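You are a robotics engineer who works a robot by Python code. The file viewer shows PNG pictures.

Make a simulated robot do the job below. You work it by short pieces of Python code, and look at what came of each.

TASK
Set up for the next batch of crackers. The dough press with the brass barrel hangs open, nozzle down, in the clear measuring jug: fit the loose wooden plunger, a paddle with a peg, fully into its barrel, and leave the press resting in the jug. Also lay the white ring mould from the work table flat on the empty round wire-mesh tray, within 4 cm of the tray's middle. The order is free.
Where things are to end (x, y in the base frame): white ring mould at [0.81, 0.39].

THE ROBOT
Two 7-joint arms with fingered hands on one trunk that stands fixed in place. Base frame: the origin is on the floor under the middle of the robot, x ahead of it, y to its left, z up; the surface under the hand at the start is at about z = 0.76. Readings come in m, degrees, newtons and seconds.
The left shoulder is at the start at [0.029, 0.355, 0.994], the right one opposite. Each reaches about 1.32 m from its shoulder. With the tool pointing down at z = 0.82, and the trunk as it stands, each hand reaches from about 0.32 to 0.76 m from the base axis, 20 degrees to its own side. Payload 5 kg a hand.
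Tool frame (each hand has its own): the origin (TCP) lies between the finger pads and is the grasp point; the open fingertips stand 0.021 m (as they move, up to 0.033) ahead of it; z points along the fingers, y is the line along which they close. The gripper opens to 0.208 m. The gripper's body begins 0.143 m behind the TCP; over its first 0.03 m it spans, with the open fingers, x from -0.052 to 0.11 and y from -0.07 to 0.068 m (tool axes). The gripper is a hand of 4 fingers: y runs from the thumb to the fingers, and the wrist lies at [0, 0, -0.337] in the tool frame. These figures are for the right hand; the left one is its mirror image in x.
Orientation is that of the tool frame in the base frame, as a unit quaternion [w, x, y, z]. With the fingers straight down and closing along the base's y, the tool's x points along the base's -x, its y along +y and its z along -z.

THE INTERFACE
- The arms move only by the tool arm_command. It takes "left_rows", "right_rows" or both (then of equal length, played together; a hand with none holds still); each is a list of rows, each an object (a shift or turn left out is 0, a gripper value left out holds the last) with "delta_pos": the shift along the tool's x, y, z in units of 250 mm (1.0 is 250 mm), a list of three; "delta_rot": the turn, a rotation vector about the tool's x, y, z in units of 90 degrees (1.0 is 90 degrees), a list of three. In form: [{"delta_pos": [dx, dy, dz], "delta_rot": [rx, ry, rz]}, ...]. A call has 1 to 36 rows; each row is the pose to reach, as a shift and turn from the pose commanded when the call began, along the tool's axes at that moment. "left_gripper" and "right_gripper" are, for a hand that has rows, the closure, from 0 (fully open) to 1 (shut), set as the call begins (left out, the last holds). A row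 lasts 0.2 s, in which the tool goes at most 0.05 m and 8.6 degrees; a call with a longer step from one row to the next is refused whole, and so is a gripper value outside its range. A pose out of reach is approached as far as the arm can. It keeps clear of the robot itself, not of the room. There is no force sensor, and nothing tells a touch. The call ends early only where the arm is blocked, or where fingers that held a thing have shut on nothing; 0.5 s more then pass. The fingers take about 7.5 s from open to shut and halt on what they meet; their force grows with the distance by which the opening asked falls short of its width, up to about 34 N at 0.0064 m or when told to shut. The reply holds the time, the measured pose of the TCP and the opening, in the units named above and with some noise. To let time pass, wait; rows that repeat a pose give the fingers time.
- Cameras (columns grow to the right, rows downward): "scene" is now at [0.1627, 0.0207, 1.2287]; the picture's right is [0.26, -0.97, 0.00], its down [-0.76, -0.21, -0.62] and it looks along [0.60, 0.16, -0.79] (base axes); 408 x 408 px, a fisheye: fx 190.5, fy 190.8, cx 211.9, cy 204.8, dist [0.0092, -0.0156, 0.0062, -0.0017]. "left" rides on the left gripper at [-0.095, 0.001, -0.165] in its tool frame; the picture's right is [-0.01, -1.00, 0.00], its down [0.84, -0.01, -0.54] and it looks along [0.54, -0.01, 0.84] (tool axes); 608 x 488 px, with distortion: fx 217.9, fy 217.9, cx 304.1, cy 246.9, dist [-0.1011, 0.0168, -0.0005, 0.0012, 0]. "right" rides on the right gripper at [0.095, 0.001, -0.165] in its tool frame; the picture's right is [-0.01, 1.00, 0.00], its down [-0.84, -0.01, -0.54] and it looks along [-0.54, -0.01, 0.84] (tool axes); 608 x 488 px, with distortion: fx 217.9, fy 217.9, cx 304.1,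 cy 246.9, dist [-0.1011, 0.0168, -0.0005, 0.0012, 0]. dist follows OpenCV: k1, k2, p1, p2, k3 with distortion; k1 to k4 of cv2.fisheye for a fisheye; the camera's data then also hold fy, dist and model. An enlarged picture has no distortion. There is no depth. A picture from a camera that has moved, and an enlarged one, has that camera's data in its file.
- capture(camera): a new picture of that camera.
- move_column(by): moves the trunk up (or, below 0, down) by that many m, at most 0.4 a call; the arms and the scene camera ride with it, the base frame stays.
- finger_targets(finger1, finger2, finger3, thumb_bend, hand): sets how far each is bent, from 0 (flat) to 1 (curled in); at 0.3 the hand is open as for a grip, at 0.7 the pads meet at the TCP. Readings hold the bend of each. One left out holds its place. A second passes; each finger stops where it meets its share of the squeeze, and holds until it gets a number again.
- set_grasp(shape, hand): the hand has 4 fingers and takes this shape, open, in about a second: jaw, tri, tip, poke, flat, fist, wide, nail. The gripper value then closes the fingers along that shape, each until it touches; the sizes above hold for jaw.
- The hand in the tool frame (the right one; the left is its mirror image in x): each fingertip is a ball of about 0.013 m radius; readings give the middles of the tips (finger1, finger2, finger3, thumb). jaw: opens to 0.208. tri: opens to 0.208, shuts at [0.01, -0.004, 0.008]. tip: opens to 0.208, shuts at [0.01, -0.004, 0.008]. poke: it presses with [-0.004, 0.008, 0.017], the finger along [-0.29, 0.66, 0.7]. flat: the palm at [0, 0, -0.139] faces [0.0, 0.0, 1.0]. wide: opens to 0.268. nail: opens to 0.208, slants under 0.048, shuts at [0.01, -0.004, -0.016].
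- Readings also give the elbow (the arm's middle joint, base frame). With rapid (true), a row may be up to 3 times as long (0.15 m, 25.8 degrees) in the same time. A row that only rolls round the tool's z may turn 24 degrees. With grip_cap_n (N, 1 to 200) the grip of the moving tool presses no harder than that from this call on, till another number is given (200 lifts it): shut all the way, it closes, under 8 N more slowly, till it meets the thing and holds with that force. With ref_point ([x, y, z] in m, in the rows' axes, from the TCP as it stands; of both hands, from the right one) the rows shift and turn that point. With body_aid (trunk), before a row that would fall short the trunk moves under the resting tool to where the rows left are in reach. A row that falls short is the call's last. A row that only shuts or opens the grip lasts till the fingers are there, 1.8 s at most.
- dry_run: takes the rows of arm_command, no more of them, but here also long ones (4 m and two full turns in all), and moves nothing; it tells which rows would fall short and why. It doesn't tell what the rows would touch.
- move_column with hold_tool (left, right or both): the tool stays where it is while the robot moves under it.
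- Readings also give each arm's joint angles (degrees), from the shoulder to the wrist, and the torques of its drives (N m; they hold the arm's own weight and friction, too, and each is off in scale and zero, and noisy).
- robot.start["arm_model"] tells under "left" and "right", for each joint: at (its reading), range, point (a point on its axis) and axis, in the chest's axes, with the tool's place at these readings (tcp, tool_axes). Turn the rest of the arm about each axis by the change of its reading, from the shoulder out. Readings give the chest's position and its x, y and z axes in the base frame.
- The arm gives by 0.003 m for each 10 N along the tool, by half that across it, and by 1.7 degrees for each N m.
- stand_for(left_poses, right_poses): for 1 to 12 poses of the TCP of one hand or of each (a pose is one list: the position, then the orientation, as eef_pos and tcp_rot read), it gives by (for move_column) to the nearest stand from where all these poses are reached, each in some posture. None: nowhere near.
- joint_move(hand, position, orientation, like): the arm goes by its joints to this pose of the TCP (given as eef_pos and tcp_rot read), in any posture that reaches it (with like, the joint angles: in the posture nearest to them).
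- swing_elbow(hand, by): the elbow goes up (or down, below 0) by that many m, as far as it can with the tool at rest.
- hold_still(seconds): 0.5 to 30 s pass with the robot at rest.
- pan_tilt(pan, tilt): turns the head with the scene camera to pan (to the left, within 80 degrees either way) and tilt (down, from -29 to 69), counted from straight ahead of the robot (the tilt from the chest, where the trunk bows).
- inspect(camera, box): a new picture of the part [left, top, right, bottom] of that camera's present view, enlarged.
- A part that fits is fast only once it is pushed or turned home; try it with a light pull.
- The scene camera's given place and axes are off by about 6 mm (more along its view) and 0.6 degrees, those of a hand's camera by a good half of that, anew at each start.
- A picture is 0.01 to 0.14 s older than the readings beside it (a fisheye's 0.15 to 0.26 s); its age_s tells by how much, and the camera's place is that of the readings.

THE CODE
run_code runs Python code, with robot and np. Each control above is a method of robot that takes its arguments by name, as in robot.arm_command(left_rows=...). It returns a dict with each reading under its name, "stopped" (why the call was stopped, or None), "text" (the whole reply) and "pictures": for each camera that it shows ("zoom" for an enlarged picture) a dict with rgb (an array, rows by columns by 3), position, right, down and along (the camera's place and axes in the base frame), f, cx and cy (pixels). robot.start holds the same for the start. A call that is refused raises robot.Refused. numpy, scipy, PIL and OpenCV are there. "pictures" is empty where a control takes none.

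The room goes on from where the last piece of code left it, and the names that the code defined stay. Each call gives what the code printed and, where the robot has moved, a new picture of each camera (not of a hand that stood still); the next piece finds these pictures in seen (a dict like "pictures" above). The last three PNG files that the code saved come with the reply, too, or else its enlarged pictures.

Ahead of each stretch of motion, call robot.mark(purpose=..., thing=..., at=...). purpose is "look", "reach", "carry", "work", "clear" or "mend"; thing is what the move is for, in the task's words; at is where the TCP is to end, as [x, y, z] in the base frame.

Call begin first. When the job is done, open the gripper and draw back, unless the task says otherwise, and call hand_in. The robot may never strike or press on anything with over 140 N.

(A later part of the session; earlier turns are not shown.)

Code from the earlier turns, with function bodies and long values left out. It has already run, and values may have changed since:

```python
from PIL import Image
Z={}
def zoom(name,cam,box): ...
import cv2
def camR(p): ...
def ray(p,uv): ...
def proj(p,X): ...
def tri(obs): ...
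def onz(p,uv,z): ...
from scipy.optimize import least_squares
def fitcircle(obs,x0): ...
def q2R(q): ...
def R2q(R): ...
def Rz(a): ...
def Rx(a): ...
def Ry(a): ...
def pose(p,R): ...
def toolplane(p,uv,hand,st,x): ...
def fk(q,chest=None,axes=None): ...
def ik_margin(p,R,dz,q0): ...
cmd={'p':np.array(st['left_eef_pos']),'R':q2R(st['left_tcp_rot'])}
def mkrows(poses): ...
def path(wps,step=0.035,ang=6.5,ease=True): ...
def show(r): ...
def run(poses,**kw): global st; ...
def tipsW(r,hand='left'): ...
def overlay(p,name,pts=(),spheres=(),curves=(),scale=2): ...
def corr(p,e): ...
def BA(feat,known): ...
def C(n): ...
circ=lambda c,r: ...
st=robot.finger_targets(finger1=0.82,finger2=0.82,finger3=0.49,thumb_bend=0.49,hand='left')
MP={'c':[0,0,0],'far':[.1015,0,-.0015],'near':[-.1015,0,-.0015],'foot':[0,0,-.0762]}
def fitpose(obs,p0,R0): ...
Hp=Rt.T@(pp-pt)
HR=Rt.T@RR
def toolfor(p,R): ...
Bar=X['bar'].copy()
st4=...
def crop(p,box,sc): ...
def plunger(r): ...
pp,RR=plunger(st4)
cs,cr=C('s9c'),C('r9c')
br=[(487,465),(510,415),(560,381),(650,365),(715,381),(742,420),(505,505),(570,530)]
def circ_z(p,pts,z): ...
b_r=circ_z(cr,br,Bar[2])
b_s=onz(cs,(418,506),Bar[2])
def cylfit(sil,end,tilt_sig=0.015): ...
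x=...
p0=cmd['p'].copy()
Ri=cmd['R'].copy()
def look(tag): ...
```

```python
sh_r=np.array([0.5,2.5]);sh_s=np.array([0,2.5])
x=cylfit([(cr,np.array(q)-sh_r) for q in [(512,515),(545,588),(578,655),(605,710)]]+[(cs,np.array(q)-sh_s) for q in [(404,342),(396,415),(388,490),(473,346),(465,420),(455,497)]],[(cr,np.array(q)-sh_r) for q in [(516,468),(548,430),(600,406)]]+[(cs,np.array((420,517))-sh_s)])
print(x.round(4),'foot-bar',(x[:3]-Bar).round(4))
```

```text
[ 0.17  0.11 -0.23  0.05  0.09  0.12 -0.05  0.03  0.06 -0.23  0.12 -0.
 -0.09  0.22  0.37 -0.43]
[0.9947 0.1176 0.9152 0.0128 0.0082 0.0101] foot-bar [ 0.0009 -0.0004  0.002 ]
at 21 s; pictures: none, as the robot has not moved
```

```python
p0=cmd['p'].copy()
run([(p0+d,Ri) for d in np.array([(-.0004,.0002,-.002),(-.0006,.0003,-.005),(-.0007,.0003,-.009),(-.0008,.0003,-.013)])])
look('11')
```

```text
stopped None
clock 22.1
left_eef_pos [0.9559, 0.1154, 0.9593]
left_tcp_rot [-0.169, 0.719, -0.656, 0.158]
left_width 0.0462
left_bend [0.83, 0.83, 0.46, 0.34]
left_fingertips [[-0.0299, -0.0169, -0.0213], [0.0293, -0.0189, -0.021], [0.0297, -0.0763, 0.0091], [-0.0295, -0.0703, 0.009]]
left_joint angles [110.3, 14.2, -116.4, 73.9, -89.4, 63.3, 66.0]
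left_joint torques [60.03, 0.45, 22.1, -4.86, -0.73, -0.32, 0.07]
err [-0.0009 -0.0019  0.0072] [-0.12 -0.8  -0.16]
clock: 22.1
left_eef_pos: [0.9559, 0.1154, 0.9593]
left_tcp_rot: [-0.169, 0.719, -0.656, 0.158]
left_width: 0.0462
left_shape: fingers
left_bend: [0.83, 0.83, 0.46, 0.34]
left_fingertips: [[-0.0299, -0.0169, -0.0213], [0.0293, -0.0189, -0.021], [0.0297, -0.0763, 0.0091], [-0.0295, -0.0703, 0.009]]
left_joint angles: [110.3, 14.2, -116.4, 73.9, -89.4, 63.3, 66.0]
left_joint torques: [60.03, 0.45, 22.1, -4.86, -0.73, -0.32, 0.07]
left_elbow: [0.4956, 0.4481, 1.3545]
right_eef_pos: [0.6912, -0.1977, 1.1152]
right_tcp_rot: [0.0, -0.074, 0.997, -0.001]
right_width: 0.208
right_shape: jaw
right_bend: [0.3, 0.3, 0.3, 0.3]
right_fingertips: [[0.0297, 0.1152, 0.0095], [-0.0286, 0.1164, 0.009], [-0.0296, -0.1162, 0.0094], [0.0286, -0.1172, 0.0083]]
right_joint angles: [110.5, 31.5, -89.3, 91.9, -72.0, 100.5, 143.7]
right_joint torques: [40.16, 0.17, 16.32, -8.7, -0.39, 0.28, -0.04]
right_elbow: [0.4451, -0.5901, 1.3541]
left joints allow a turn about the tool's z of: [230.0, -110.0]
trunk travel left (down, up): [-0.573, 0.048]
chest position: [-0.0012, 0.0006, 1.1951]
chest axes: [[1.0, 0.0001, -0.0003], [-0.0001, 1.0, 0.0], [0.0003, 0.0, 1.0]]
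head pan, tilt: [15.2, 51.8]
s11z {'position': array([0.1458, 0.0206, 1.4321]), 'right': array([ 2.614e-01, -9.652e-01,  1.000e-04]), 'down': array([-0.7581, -0.2054, -0.6189]), 'along': array([ 0.5974,  0.1617, -0.7855]), 'f': 1522.0, 'cx': -9.9, 'cy': 812.2, 'age_s': 0.23} (408, 408, 3)
r11z {'position': array([ 0.597 , -0.2103,  1.2806]), 'right': array([-1.341e-01,  9.909e-01,  8.000e-04]), 'down': array([0.8344, 0.1124, 0.5395]), 'along': array([ 0.5346,  0.0731, -0.8419]), 'f': 2911.1, 'cx': -1159.8, 'cy': -686.2, 'age_s': 0.037} (486, 608, 3)
at 22 s; pictures: scene, left, a.png, b.png
```

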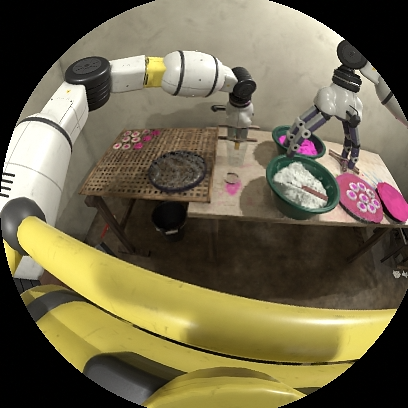

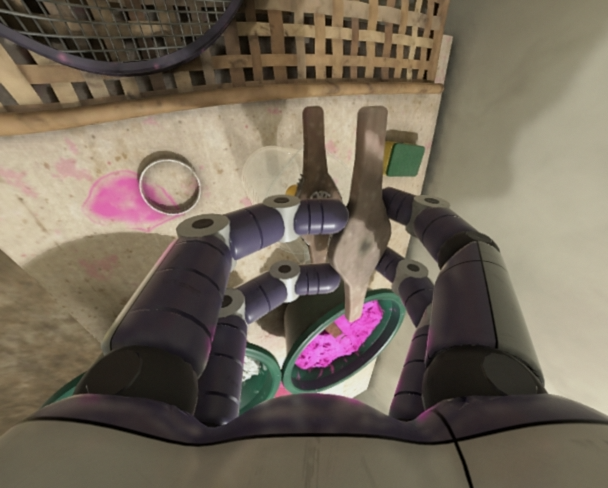

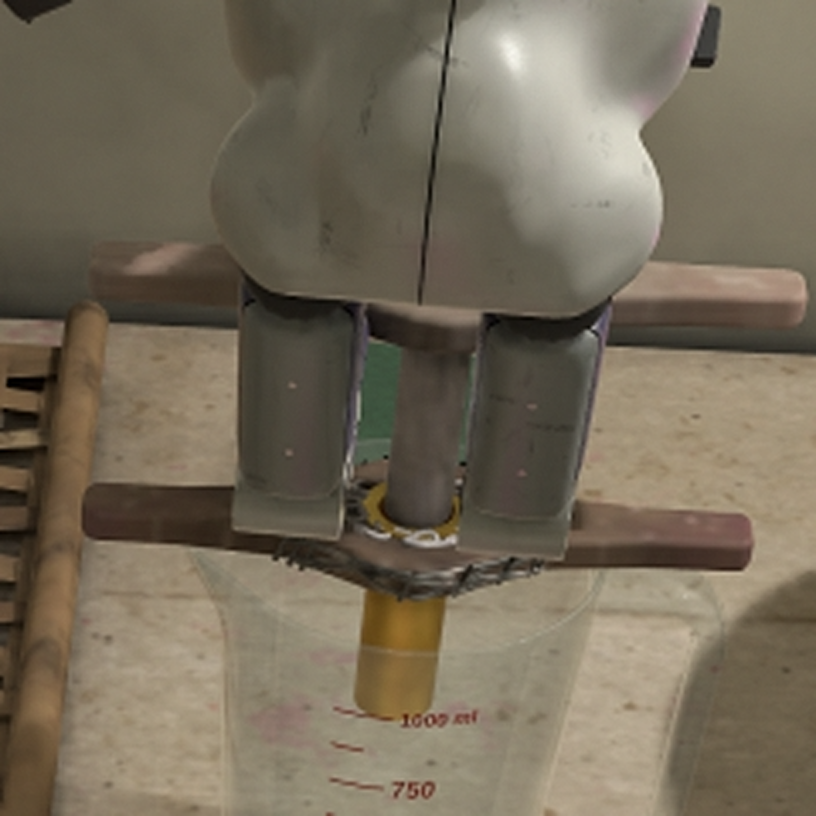

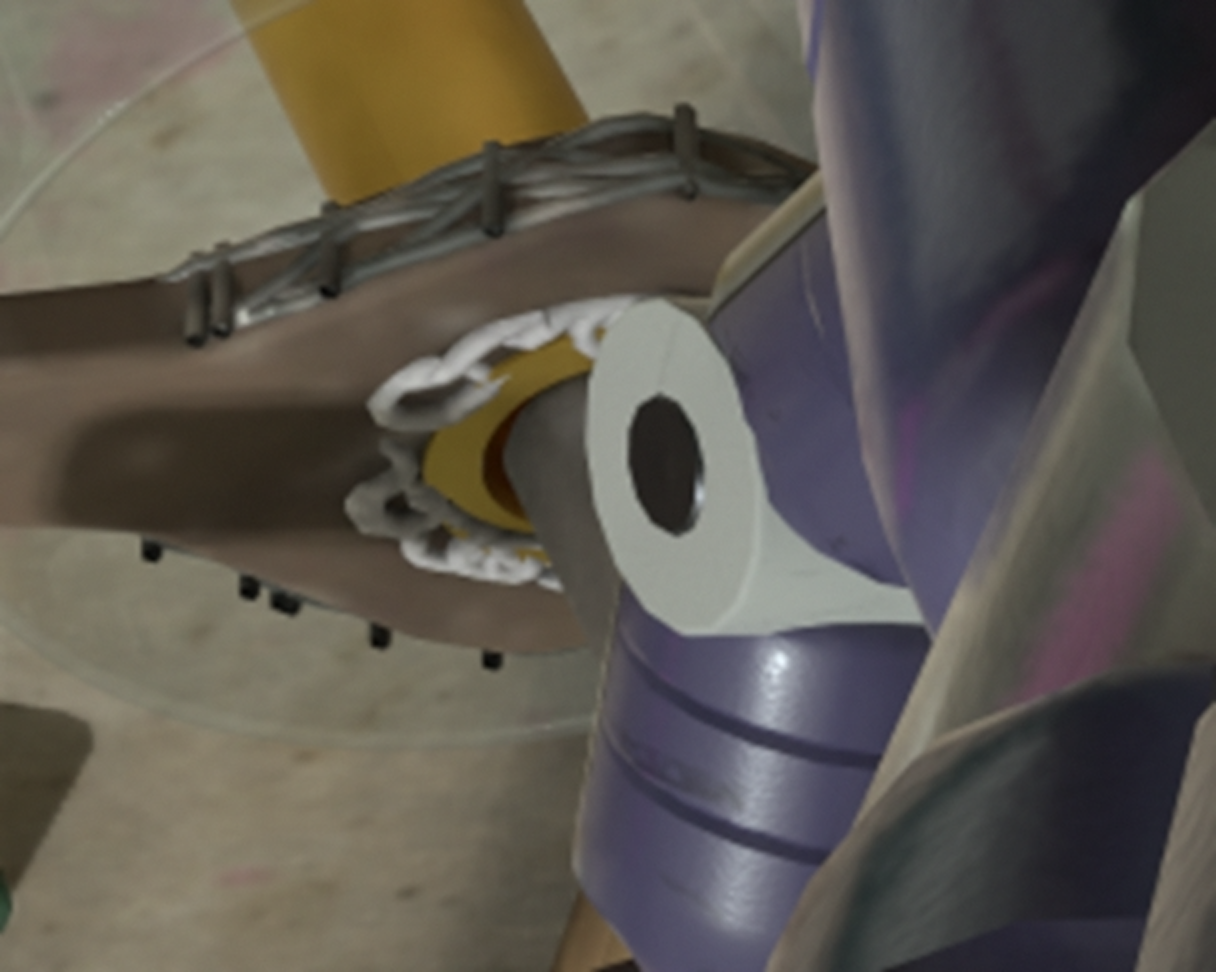

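```python
sh_r=np.array([-4,-2.5]);sh_s=np.array([0,4.5])
x=cylfit([(cr,np.array(q)-sh_r) for q in [(507,472),(535,532),(562,592),(590,652)]]+[(cs,np.array(q)-sh_s) for q in [(402,352),(393,425),(384,500),(472,358),(463,430),(452,505)]],[(cr,np.array(q)-sh_r) for q in [(510,432),(540,395),(582,376)]]+[(cs,np.array((416,528))-sh_s)])
print(x.round(4),'foot-bar',(x[:3]-Bar).round(4))
zoom('l11','left',[260,90,440,330])
st5=st
```

```text
[ 0.23 -0.06 -0.22 -0.12  0.05  0.13 -0.02  0.06  0.08 -0.15  0.12 -0.06
  0.14  0.4   0.24 -0.57]
[ 0.9928  0.1182  0.9132  0.0171 -0.0044  0.0103] foot-bar [-0.001   0.0002 -0.    ]
l11 {'position': array([0.8754, 0.2048, 1.1054]), 'right': array([0.8886, 0.0964, 0.4484]), 'down': array([-0.1545, -0.8576,  0.4905]), 'along': array([ 0.4318, -0.5052, -0.7472]), 'f': 408.2, 'cx': 208.7, 'cy': 321.7, 'age_s': 0.048} (486, 608, 3)
at 22 s; pictures: 092_zoom.png
```

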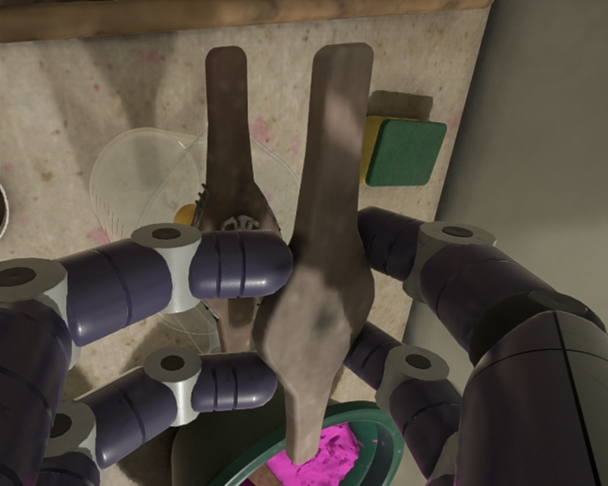

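```python
p0=cmd['p'].copy()
robot.mark(purpose='mend',thing='wooden plunger caught on the barrel lip',at=(p0+[.001,-.0003,.0065]).round(4).tolist())
run([(p0+d,Ri) for d in np.array([(.0003,-.0001,.003),(.0008,-.0002,.0055),(.001,-.0003,.0065)])])
look('12')
```

```text
stopped None
clock 23.0
left_eef_pos [0.9569, 0.1161, 0.9596]
left_tcp_rot [-0.166, 0.72, -0.657, 0.153]
left_width 0.0462
left_bend [0.82, 0.82, 0.46, 0.34]
left_fingertips [[-0.0299, -0.0169, -0.0213], [0.0286, -0.0168, -0.0197], [0.0297, -0.0763, 0.0091], [-0.0295, -0.0703, 0.009]]
left_joint angles [110.3, 14.0, -116.0, 73.3, -88.7, 63.9, 65.3]
left_joint torques [66.18, 0.7, 26.15, -7.88, -1.81, -1.11, -0.15]
err [-0.0009 -0.0009  0.001 ] [ 0.01 -0.13 -0.12]
s12z {'position': array([0.1464, 0.0206, 1.4319]), 'right': array([ 0.2614, -0.9652,  0.    ]), 'down': array([-0.7584, -0.2054, -0.6185]), 'along': array([ 0.597 ,  0.1617, -0.7858]), 'f': 1522.0, 'cx': -9.9, 'cy': 812.2, 'age_s': 0.229} (408, 408, 3)
r12z {'position': array([ 0.5975, -0.2103,  1.2805]), 'right': array([-1.34e-01,  9.91e-01,  5.00e-04]), 'down': array([0.8347, 0.1125, 0.5391]), 'along': array([ 0.5341,  0.0727, -0.8422]), 'f': 2911.1, 'cx': -1159.8, 'cy': -686.2, 'age_s': 0.037} (486, 608, 3)
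at 23 s; pictures: scene, a.png, b.png
```

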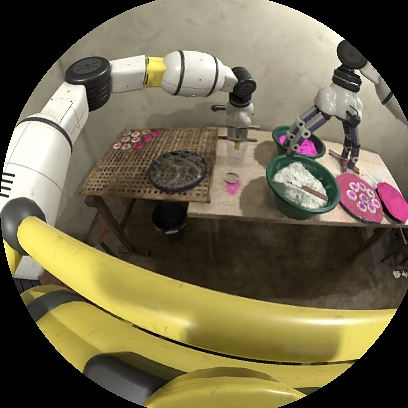

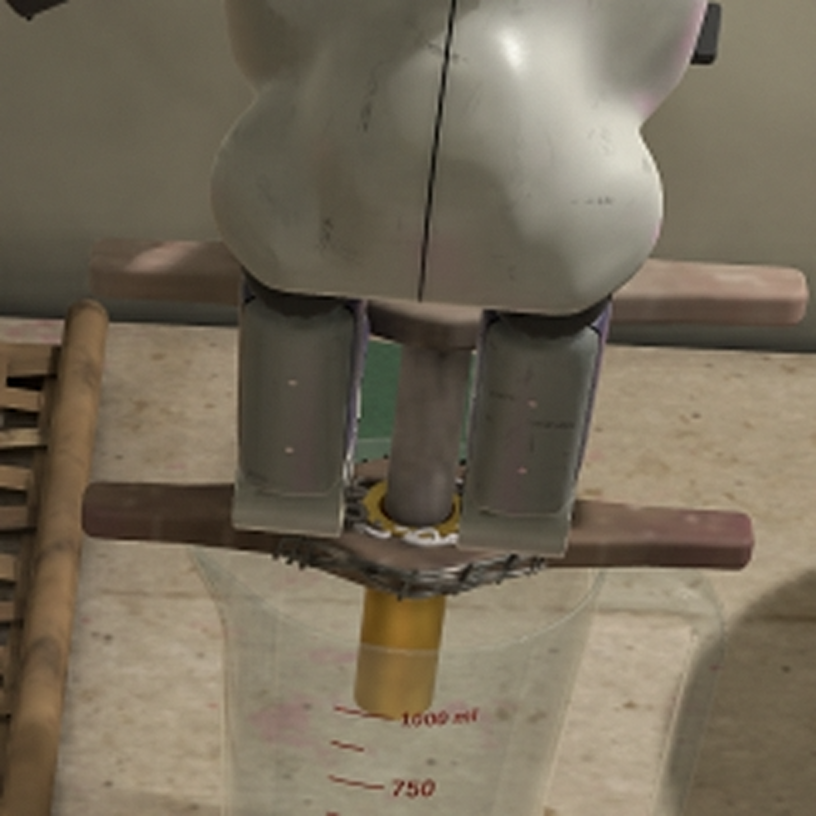

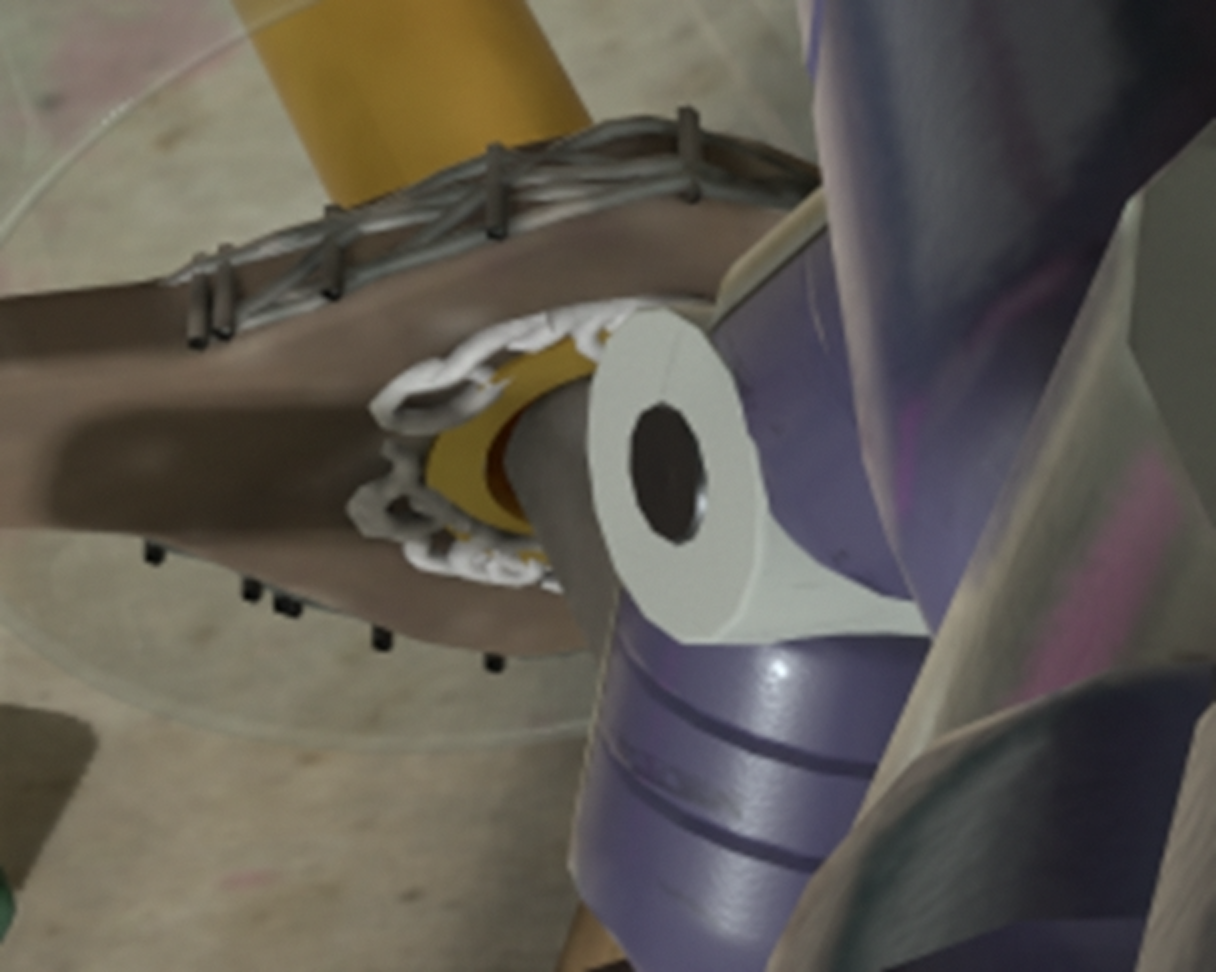

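```python
p0=cmd['p'].copy()
run([(p0+d,Ri) for d in np.array([(.0003,-.0002,.0015),(.0005,-.0003,.0023)])])
look('13')
```

```text
stopped None
clock 23.7
left_eef_pos [0.9571, 0.1148, 0.9599]
left_tcp_rot [-0.164, 0.719, -0.658, 0.153]
left_width 0.0462
left_bend [0.82, 0.82, 0.46, 0.34]
left_fingertips [[-0.0289, -0.0161, -0.0187], [0.0286, -0.0168, -0.0197], [0.0297, -0.0763, 0.0091], [-0.0295, -0.0703, 0.009]]
left_joint angles [110.2, 13.8, -115.9, 72.8, -88.4, 64.1, 64.8]
left_joint torques [68.42, 0.43, 26.46, -8.86, -2.28, -1.09, -0.07]
err [-0.0012 -0.0019 -0.001 ] [-0.12  0.02 -0.32]
s13z {'position': array([0.1466, 0.0206, 1.4319]), 'right': array([ 0.2613, -0.9653,  0.    ]), 'down': array([-0.7585, -0.2053, -0.6185]), 'along': array([ 0.597 ,  0.1617, -0.7858]), 'f': 1522.0, 'cx': -9.9, 'cy': 812.2, 'age_s': 0.229} (408, 408, 3)
r13z {'position': array([ 0.5976, -0.2103,  1.2804]), 'right': array([-1.339e-01,  9.910e-01,  7.000e-04]), 'down': array([0.8347, 0.1125, 0.539 ]), 'along': array([ 0.5341,  0.0727, -0.8423]), 'f': 2911.1, 'cx': -1159.8, 'cy': -686.2, 'age_s': 0.037} (486, 608, 3)
at 24 s; pictures: scene, a.png, b.png
```

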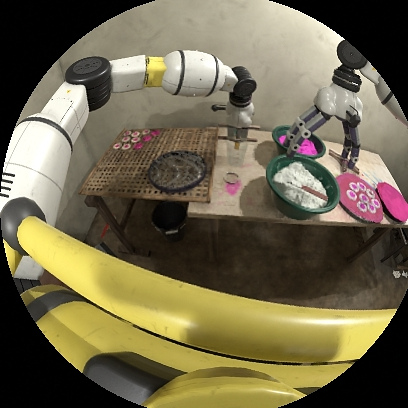

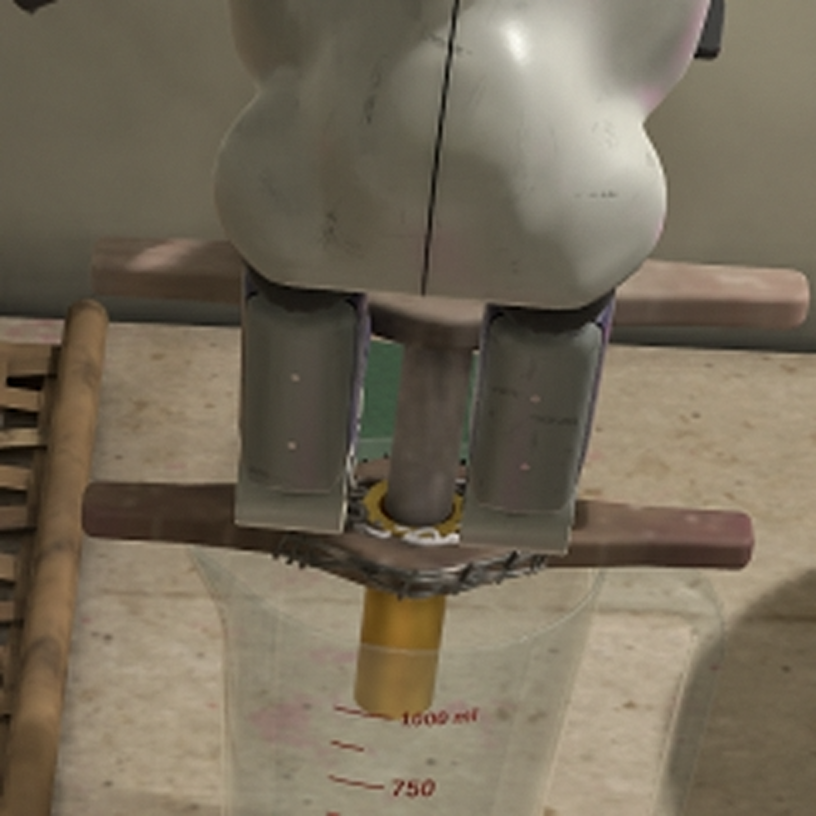

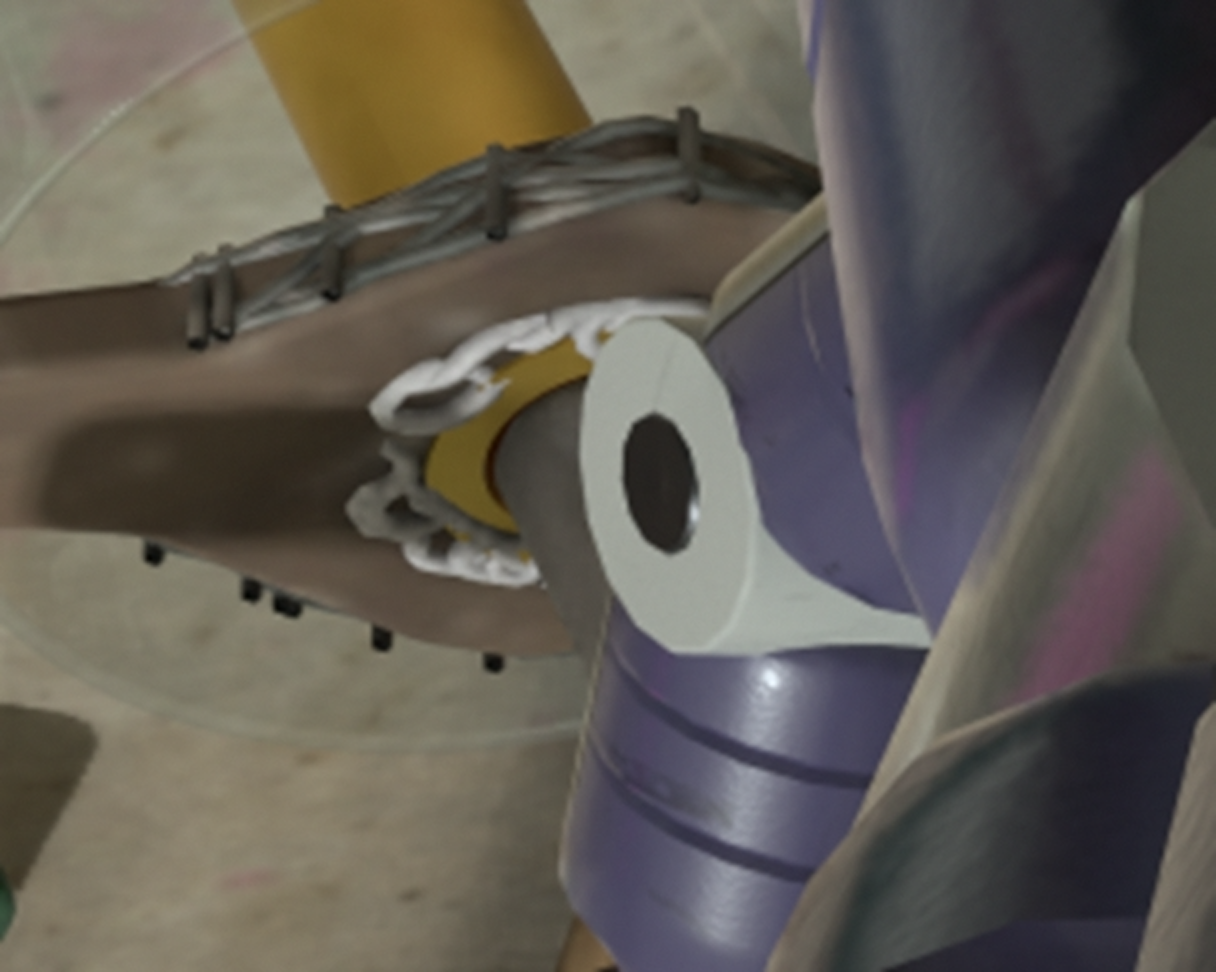

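```python
sh_r=np.array([-1,1]);sh_s=np.array([0,2.5])
x=cylfit([(cr,np.array(q)-sh_r) for q in [(498,492),(520,540),(548,597),(575,655)]]+[(cs,np.array(q)-sh_s) for q in [(404,350),(395,425),(387,500),(473,356),(464,430),(454,505)]],[(cr,np.array(q)-sh_r) for q in [(500,445),(530,408),(578,384)]])
print(x.round(4),'foot-bar',(x[:3]-Bar).round(4))
p0=cmd['p'].copy()
robot.mark(purpose='work',thing='wooden plunger into the barrel',at=(p0+[0,0,-.052]).round(3).tolist())
run([(p0+d,Ri) for d in np.array([(0,0,-.0015),(0,0,-.0035),(0,0,-.006)])])
look('14')
```

```text
[ 0.11  0.02 -0.14  0.01  0.03  0.17 -0.08  0.09 -0.04 -0.13  0.08  0.03
 -0.14 -0.01  0.08]
[0.9949 0.1177 0.9122 0.008  0.0015 0.0102] foot-bar [ 0.001  -0.0003 -0.001 ]
stopped None
clock 24.6
left_eef_pos [0.9583, 0.116, 0.9598]
left_tcp_rot [-0.167, 0.719, -0.656, 0.157]
left_width 0.046
left_bend [0.82, 0.82, 0.46, 0.34]
left_fingertips [[-0.0286, -0.0171, -0.0214], [0.0289, -0.0171, -0.0209], [0.0297, -0.0763, 0.0091], [-0.0295, -0.0703, 0.009]]
left_joint angles [110.2, 14.0, -116.1, 73.6, -89.2, 63.6, 65.7]
left_joint torques [61.78, 0.55, 23.03, -5.74, -0.99, -0.75, -0.03]
err [ 0.     -0.0007  0.0049] [-0.21 -0.57 -0.17]
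s14z {'position': array([0.1459, 0.0207, 1.4321]), 'right': array([ 2.614e-01, -9.652e-01,  1.000e-04]), 'down': array([-0.7582, -0.2054, -0.6188]), 'along': array([ 0.5973,  0.1617, -0.7855]), 'f': 1522.0, 'cx': -9.9, 'cy': 812.2, 'age_s': 0.228} (408, 408, 3)
r14z {'position': array([ 0.5971, -0.2102,  1.2807]), 'right': array([-1.341e-01,  9.909e-01,  8.000e-04]), 'down': array([0.8345, 0.1124, 0.5395]), 'along': array([ 0.5345,  0.0731, -0.842 ]), 'f': 2911.1, 'cx': -1159.8, 'cy': -686.2, 'age_s': 0.036} (486, 608, 3)
at 25 s; pictures: scene, a.png, b.png
```

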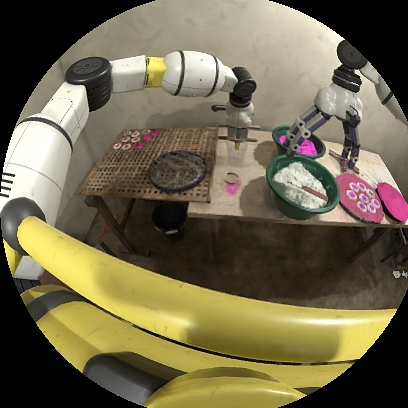

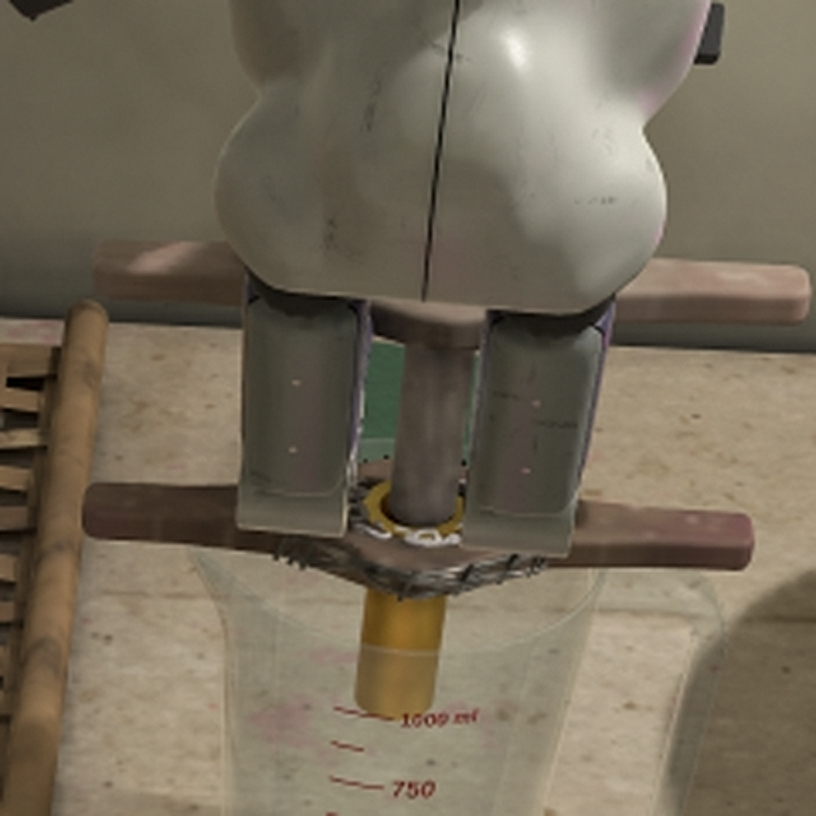

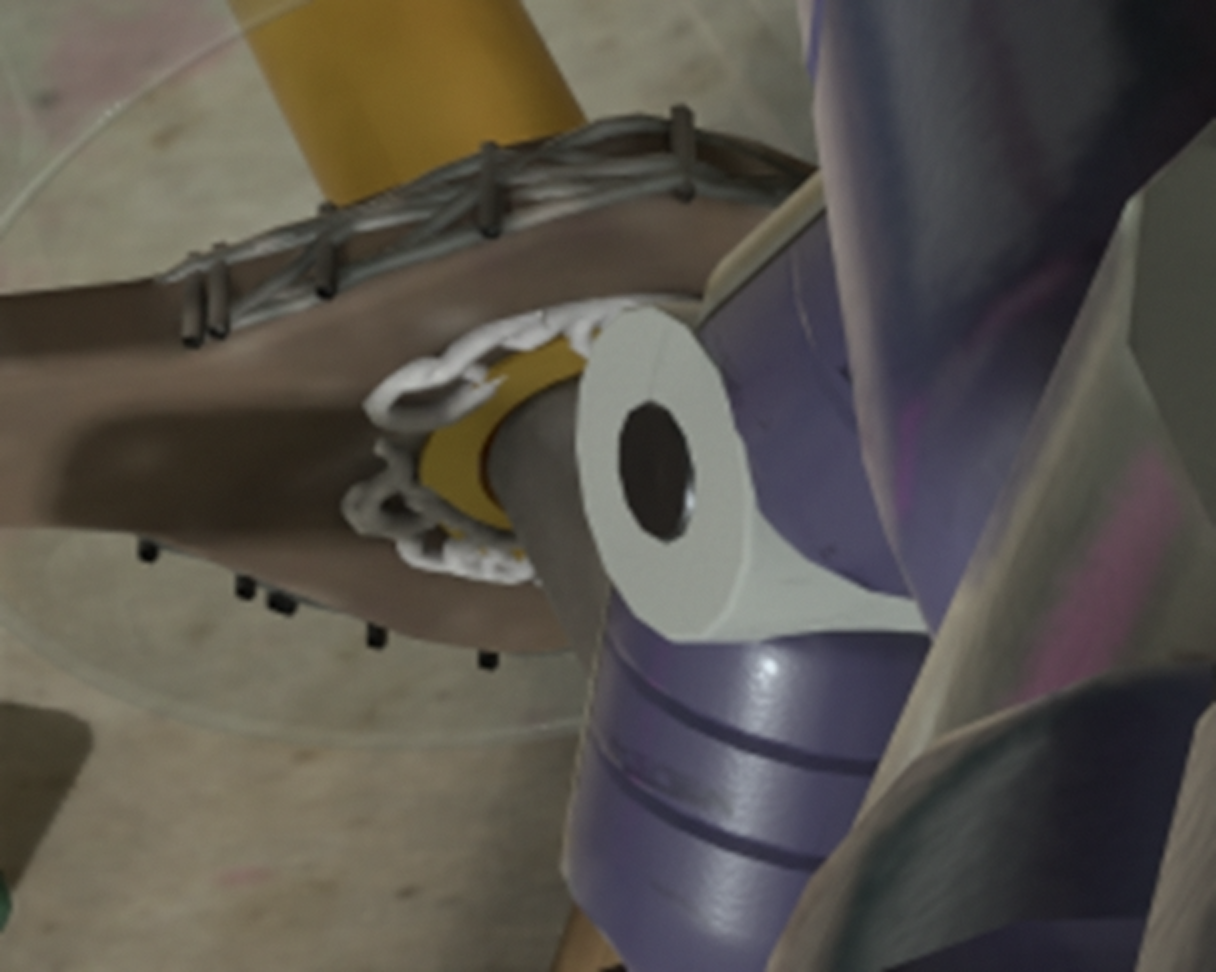

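```python
def reg(a,b,boxes):
    out=[]
    for x0,y0,x1,y1 in boxes:
        A=cv2.cvtColor(a[y0:y1,x0:x1],cv2.COLOR_RGB2GRAY).astype(np.float32);B_=cv2.cvtColor(b[y0:y1,x0:x1],cv2.COLOR_RGB2GRAY).astype(np.float32)
        w=np.eye(2,3,dtype=np.float32);_,w=cv2.findTransformECC(A,B_,w,cv2.MOTION_TRANSLATION,(3,200,1e-6),None,3);out.append(w[:,2])
    return np.array(out)
def aligned(cam,tag):
    a=Z[cam+'9z']['rgb'];b=Z[cam+tag+'z']['rgb']
    d=reg(a,b,[(35,232,110,275),(300,248,385,290),(172,302,228,362)] if cam=='s' else [(60,60,260,150),(60,255,170,320)])
    m=d.mean(0);print(cam,tag,d.round(2).tolist())
    return cv2.warpAffine(b,np.array([[1,0,m[0]],[0,1,m[1]]],np.float32),b.shape[1::-1],flags=cv2.INTER_CUBIC+cv2.WARP_INVERSE_MAP)
bore=circ(Bar,0.01154)
def sheet(cam,tags,box,sc,fn,extra=None):
    ims=[]
    for tg in tags:
        p=dict(C(cam+'9z'),position=(cs if cam=='s' else cr)['position']);p['rgb']=aligned(cam,tg)
        q=crop(p,box,sc);im=np.clip(q['rgb'].astype(float)*1.6,0,255).astype(np.uint8)
        cv2.polylines(im,[np.round(proj(q,bore)*8).astype(np.int32)],False,(0,255,0),1,cv2.LINE_AA,3)
        cv2.putText(im,tg,(5,25),0,0.8,(255,255,255),2);ims.append(im)
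    while len(ims)%3: ims.append(ims[0]*0)
    Image.fromarray(np.vstack([np.hstack(ims[i:i+3]) for i in range(0,len(ims),3)])).save(fn)
tags=['9','10','11','12','13','14']
sheet('s',tags,(180,215,240,275),8,'a.png');sheet('r',tags,(215,165,335,325),4,'b.png')
```

```text
s 9 [[-0.0, -0.0], [-0.0, -0.0], [0.0, -0.0]]
s 10 [[0.15000000596046448, 1.309999942779541], [-0.3199999928474426, 1.4299999475479126], [-0.09000000357627869, 1.2599999904632568]]
s 11 [[0.20999999344348907, 2.430000066757202], [-0.6399999856948853, 2.299999952316284], [-0.14000000059604645, 2.0]]
s 12 [[0.17000000178813934, 1.659999966621399], [-0.5, 1.6799999475479126], [-0.10999999940395355, 1.4600000381469727]]
s 13 [[0.23000000417232513, 1.5199999809265137], [-0.41999998688697815, 1.5399999618530273], [-0.05000000074505806, 1.3600000143051147]]
s 14 [[0.4300000071525574, 1.9299999475479126], [-0.25, 1.940000057220459], [0.09000000357627869, 1.75]]
r 9 [[-0.0, 0.0], [-0.0, -0.0]]
r 10 [[0.30000001192092896, 0.9599999785423279], [0.20999999344348907, 1.0700000524520874]]
r 11 [[-1.7699999809265137, -1.1799999475479126], [-1.5199999809265137, -0.9300000071525574]]
r 12 [[-0.3799999952316284, 0.07000000029802322], [-0.3199999928474426, 0.28999999165534973]]
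r 13 [[-0.6499999761581421, 0.3199999928474426], [-0.5899999737739563, 0.33000001311302185]]
r 14 [[-3.440000057220459, -0.7300000190734863], [-3.309999942779541, -0.9100000262260437]]
at 25 s; pictures: a.png, b.png
```

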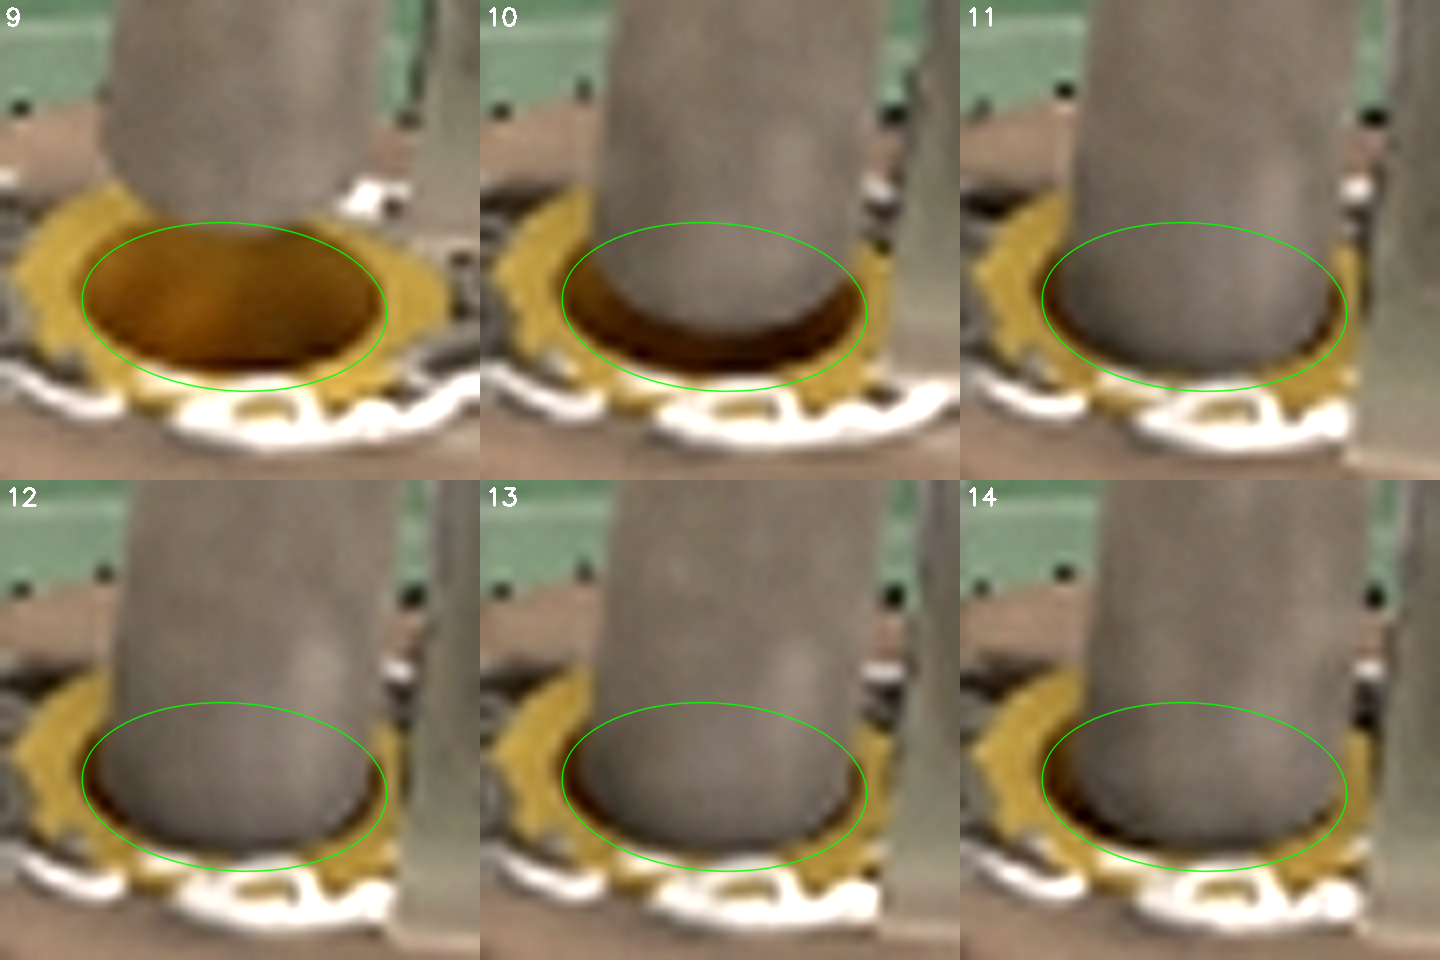

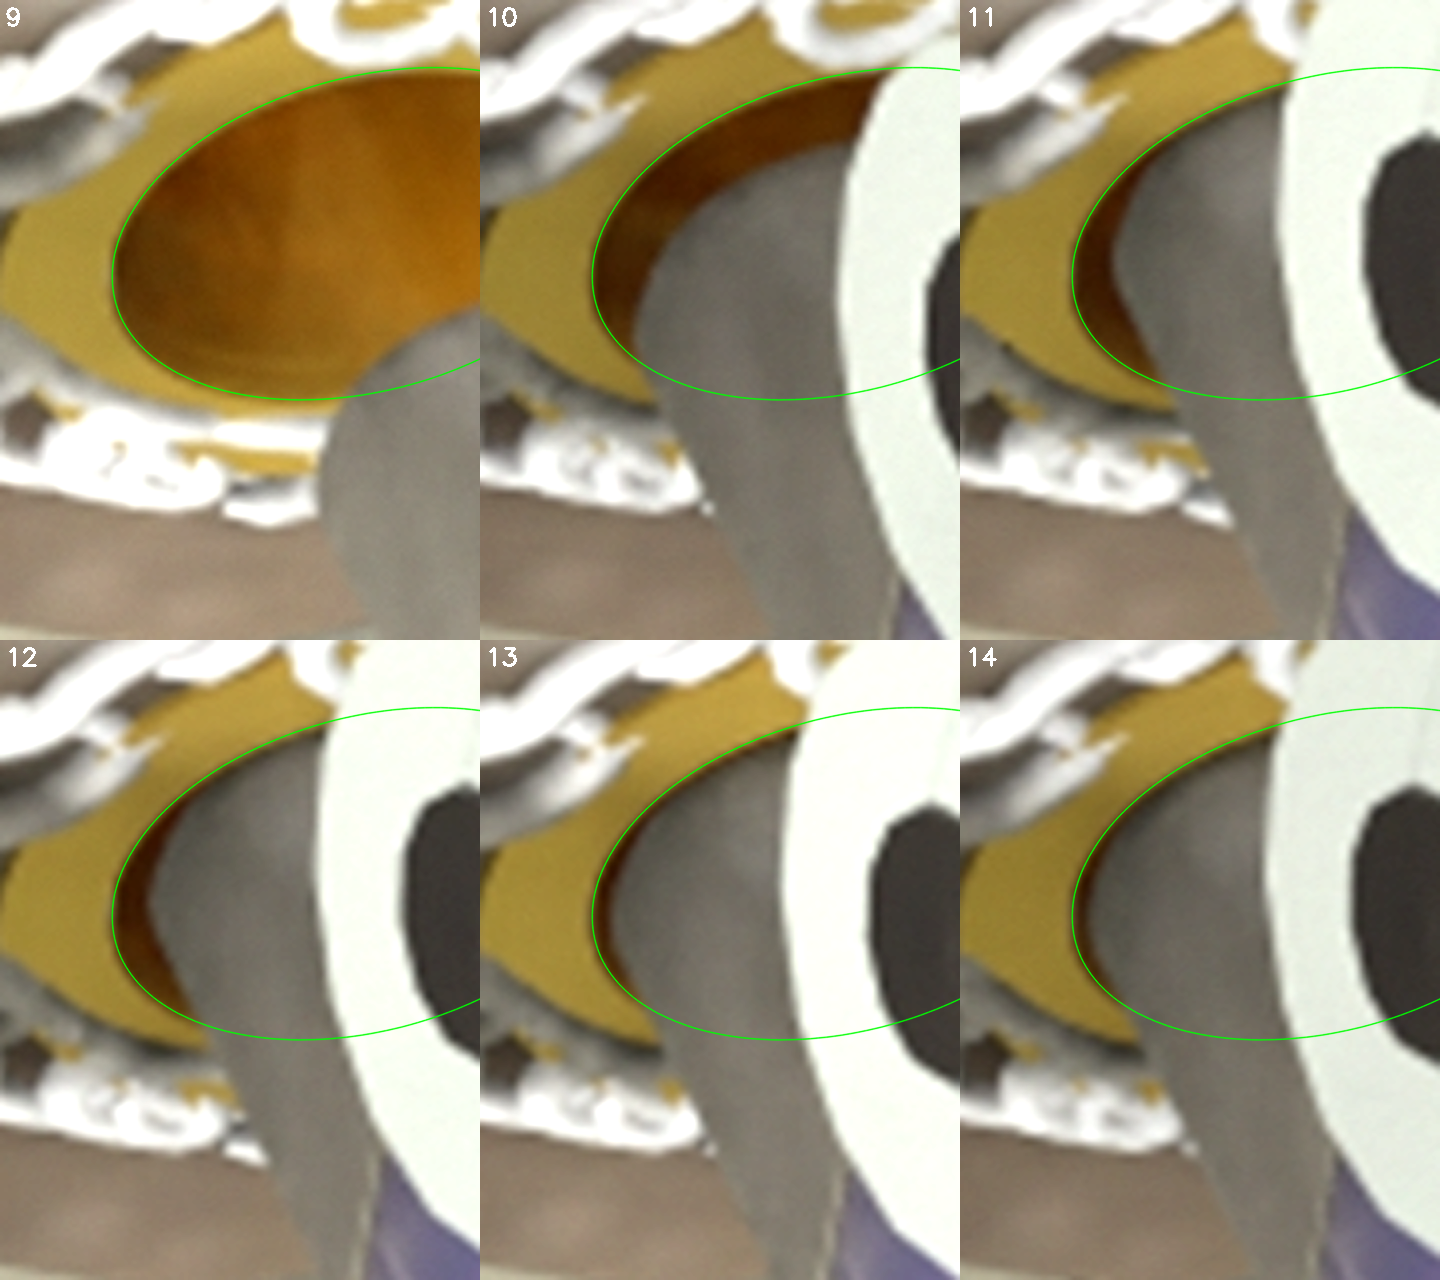

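```python
p0=cmd['p'].copy()
robot.mark(purpose='mend',thing='wooden plunger caught on the barrel lip',at=(p0+[.0006,.0015,.0042]).round(4).tolist())
run([(p0+d,Ri) for d in np.array([(.0001,.0003,.003),(.0004,.001,.0042),(.0006,.0015,.0042)])])
look('15');tags=['13','14','15']
sheet('s',tags,(180,215,240,275),8,'a.png');sheet('r',tags,(215,165,335,325),4,'b.png')
```

```text
stopped None
clock 25.4
left_eef_pos [0.9574, 0.1156, 0.9597]
left_tcp_rot [-0.165, 0.719, -0.658, 0.155]
left_width 0.0461
left_bend [0.82, 0.82, 0.46, 0.34]
left_fingertips [[-0.0291, -0.017, -0.0199], [0.0289, -0.0171, -0.0209], [0.0297, -0.0763, 0.0091], [-0.0295, -0.0703, 0.009]]
left_joint angles [110.2, 14.1, -115.9, 73.3, -88.7, 63.9, 65.1]
left_joint torques [66.49, 1.11, 25.43, -8.11, -2.08, -0.71, 0.0]
err [-0.0015 -0.0026  0.0006] [-0.19 -0.22 -0.34]
s15z {'position': array([0.1464, 0.0206, 1.4319]), 'right': array([ 0.2612, -0.9653,  0.    ]), 'down': array([-0.7585, -0.2052, -0.6185]), 'along': array([ 0.5971,  0.1615, -0.7858]), 'f': 1522.0, 'cx': -9.9, 'cy': 812.2, 'age_s': 0.228} (408, 408, 3)
r15z {'position': array([ 0.5975, -0.2103,  1.2805]), 'right': array([-1.34e-01,  9.91e-01,  8.00e-04]), 'down': array([0.8347, 0.1124, 0.5391]), 'along': array([ 0.5342,  0.0729, -0.8422]), 'f': 2911.1, 'cx': -1159.8, 'cy': -686.2, 'age_s': 0.036} (486, 608, 3)
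s 13 [[0.23000000417232513, 1.5199999809265137], [-0.41999998688697815, 1.5399999618530273], [-0.05000000074505806, 1.3600000143051147]]
s 14 [[0.4300000071525574, 1.9299999475479126], [-0.25, 1.940000057220459], [0.09000000357627869, 1.75]]
s 15 [[0.23000000417232513, 1.5800000429153442], [-0.3799999952316284, 1.590000033378601], [-0.05000000074505806, 1.409999966621399]]
r 13 [[-0.6499999761581421, 0.3199999928474426], [-0.5899999737739563, 0.33000001311302185]]
r 14 [[-3.440000057220459, -0.7300000190734863], [-3.309999942779541, -0.9100000262260437]]
r 15 [[0.12999999523162842, 0.23999999463558197], [0.10000000149011612, 0.17000000178813934]]
at 25 s; pictures: scene, a.png, b.png
```

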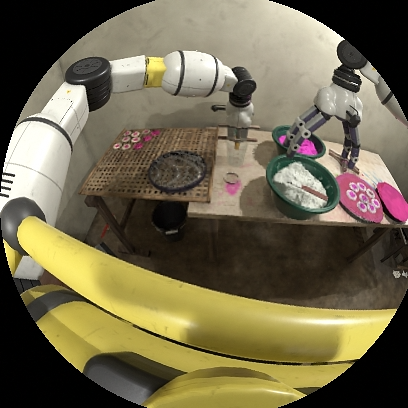

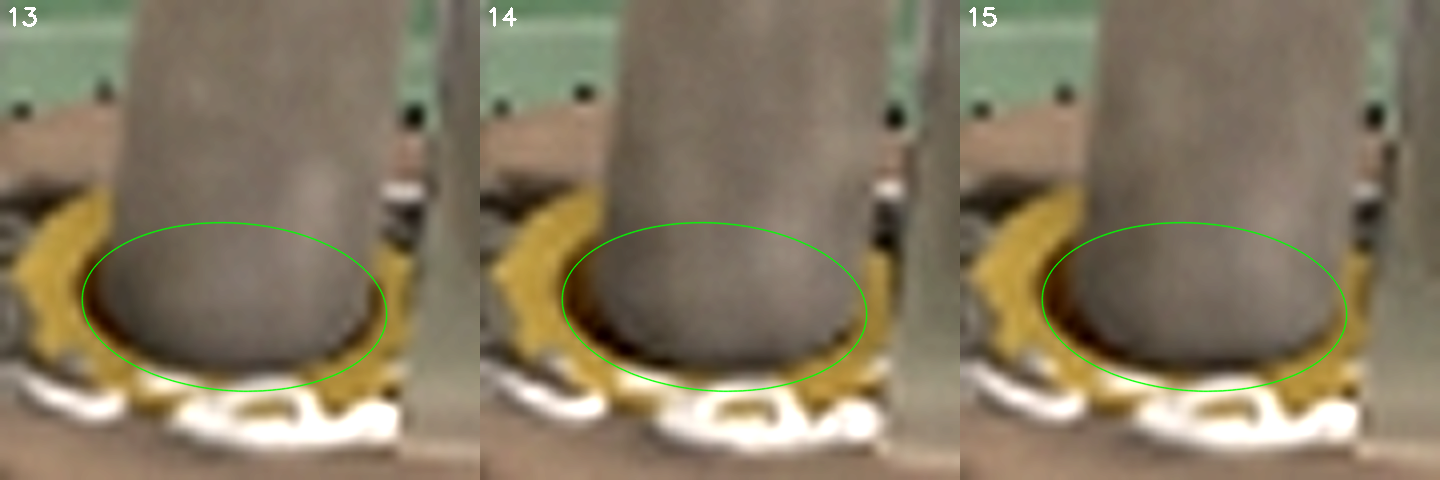

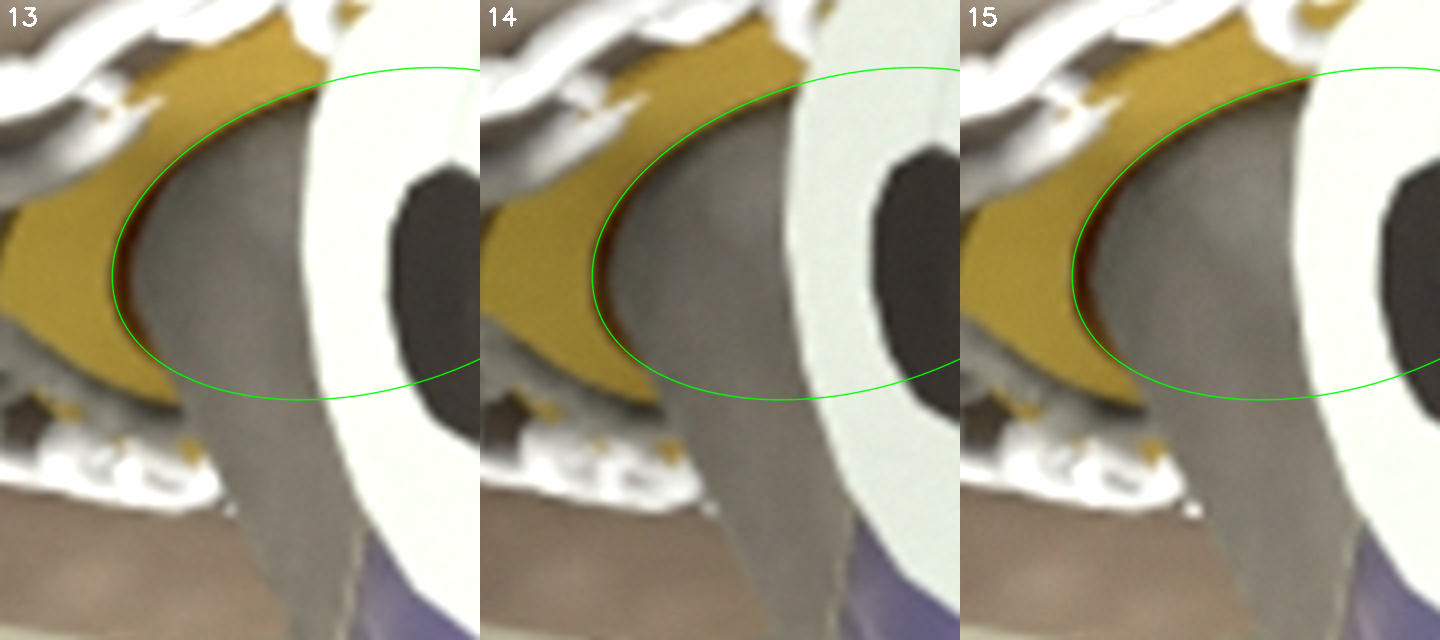

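```python
p0=cmd['p'].copy()
run([(p0+d,Ri) for d in np.array([(0,0,.001),(0,0,.0013)])])
look('16');tags=['14','15','16']
sheet('s',tags,(180,215,240,275),8,'a.png');sheet('r',tags,(215,165,335,325),4,'b.png')
```

```text
stopped None
clock 26.3
left_eef_pos [0.9585, 0.1164, 0.9602]
left_tcp_rot [-0.165, 0.719, -0.658, 0.152]
left_width 0.046
left_bend [0.82, 0.82, 0.46, 0.34]
left_fingertips [[-0.0283, -0.0158, -0.0195], [0.0292, -0.0161, -0.0196], [0.0297, -0.0763, 0.0091], [-0.0295, -0.0703, 0.009]]
left_joint angles [110.1, 14.0, -115.8, 72.9, -88.5, 64.1, 64.7]
left_joint torques [69.42, 0.39, 26.93, -9.44, -2.64, -0.86, -0.01]
err [-0.0004 -0.0018 -0.0002] [ 0.04  0.03 -0.28]
s16z {'position': array([0.1464, 0.0207, 1.4319]), 'right': array([ 0.2614, -0.9652,  0.    ]), 'down': array([-0.7584, -0.2054, -0.6185]), 'along': array([ 0.597 ,  0.1617, -0.7857]), 'f': 1522.0, 'cx': -9.9, 'cy': 812.2, 'age_s': 0.244} (408, 408, 3)
r16z {'position': array([ 0.5975, -0.2102,  1.2806]), 'right': array([-1.341e-01,  9.909e-01,  6.000e-04]), 'down': array([0.8348, 0.1126, 0.5389]), 'along': array([ 0.5339,  0.0728, -0.8424]), 'f': 2911.1, 'cx': -1159.8, 'cy': -686.2, 'age_s': 0.052} (486, 608, 3)
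s 14 [[0.4300000071525574, 1.9299999475479126], [-0.25, 1.940000057220459], [0.09000000357627869, 1.75]]
s 15 [[0.23000000417232513, 1.5800000429153442], [-0.3799999952316284, 1.590000033378601], [-0.05000000074505806, 1.409999966621399]]
s 16 [[0.4399999976158142, 1.309999942779541], [-0.11999999731779099, 1.3700000047683716], [0.10999999940395355, 1.2799999713897705]]
r 14 [[-3.440000057220459, -0.7300000190734863], [-3.309999942779541, -0.9100000262260437]]
r 15 [[0.12999999523162842, 0.23999999463558197], [0.10000000149011612, 0.17000000178813934]]
r 16 [[-0.07000000029802322, 1.25], [-0.10000000149011612, 1.350000023841858]]
at 26 s; pictures: scene, a.png, b.png
```

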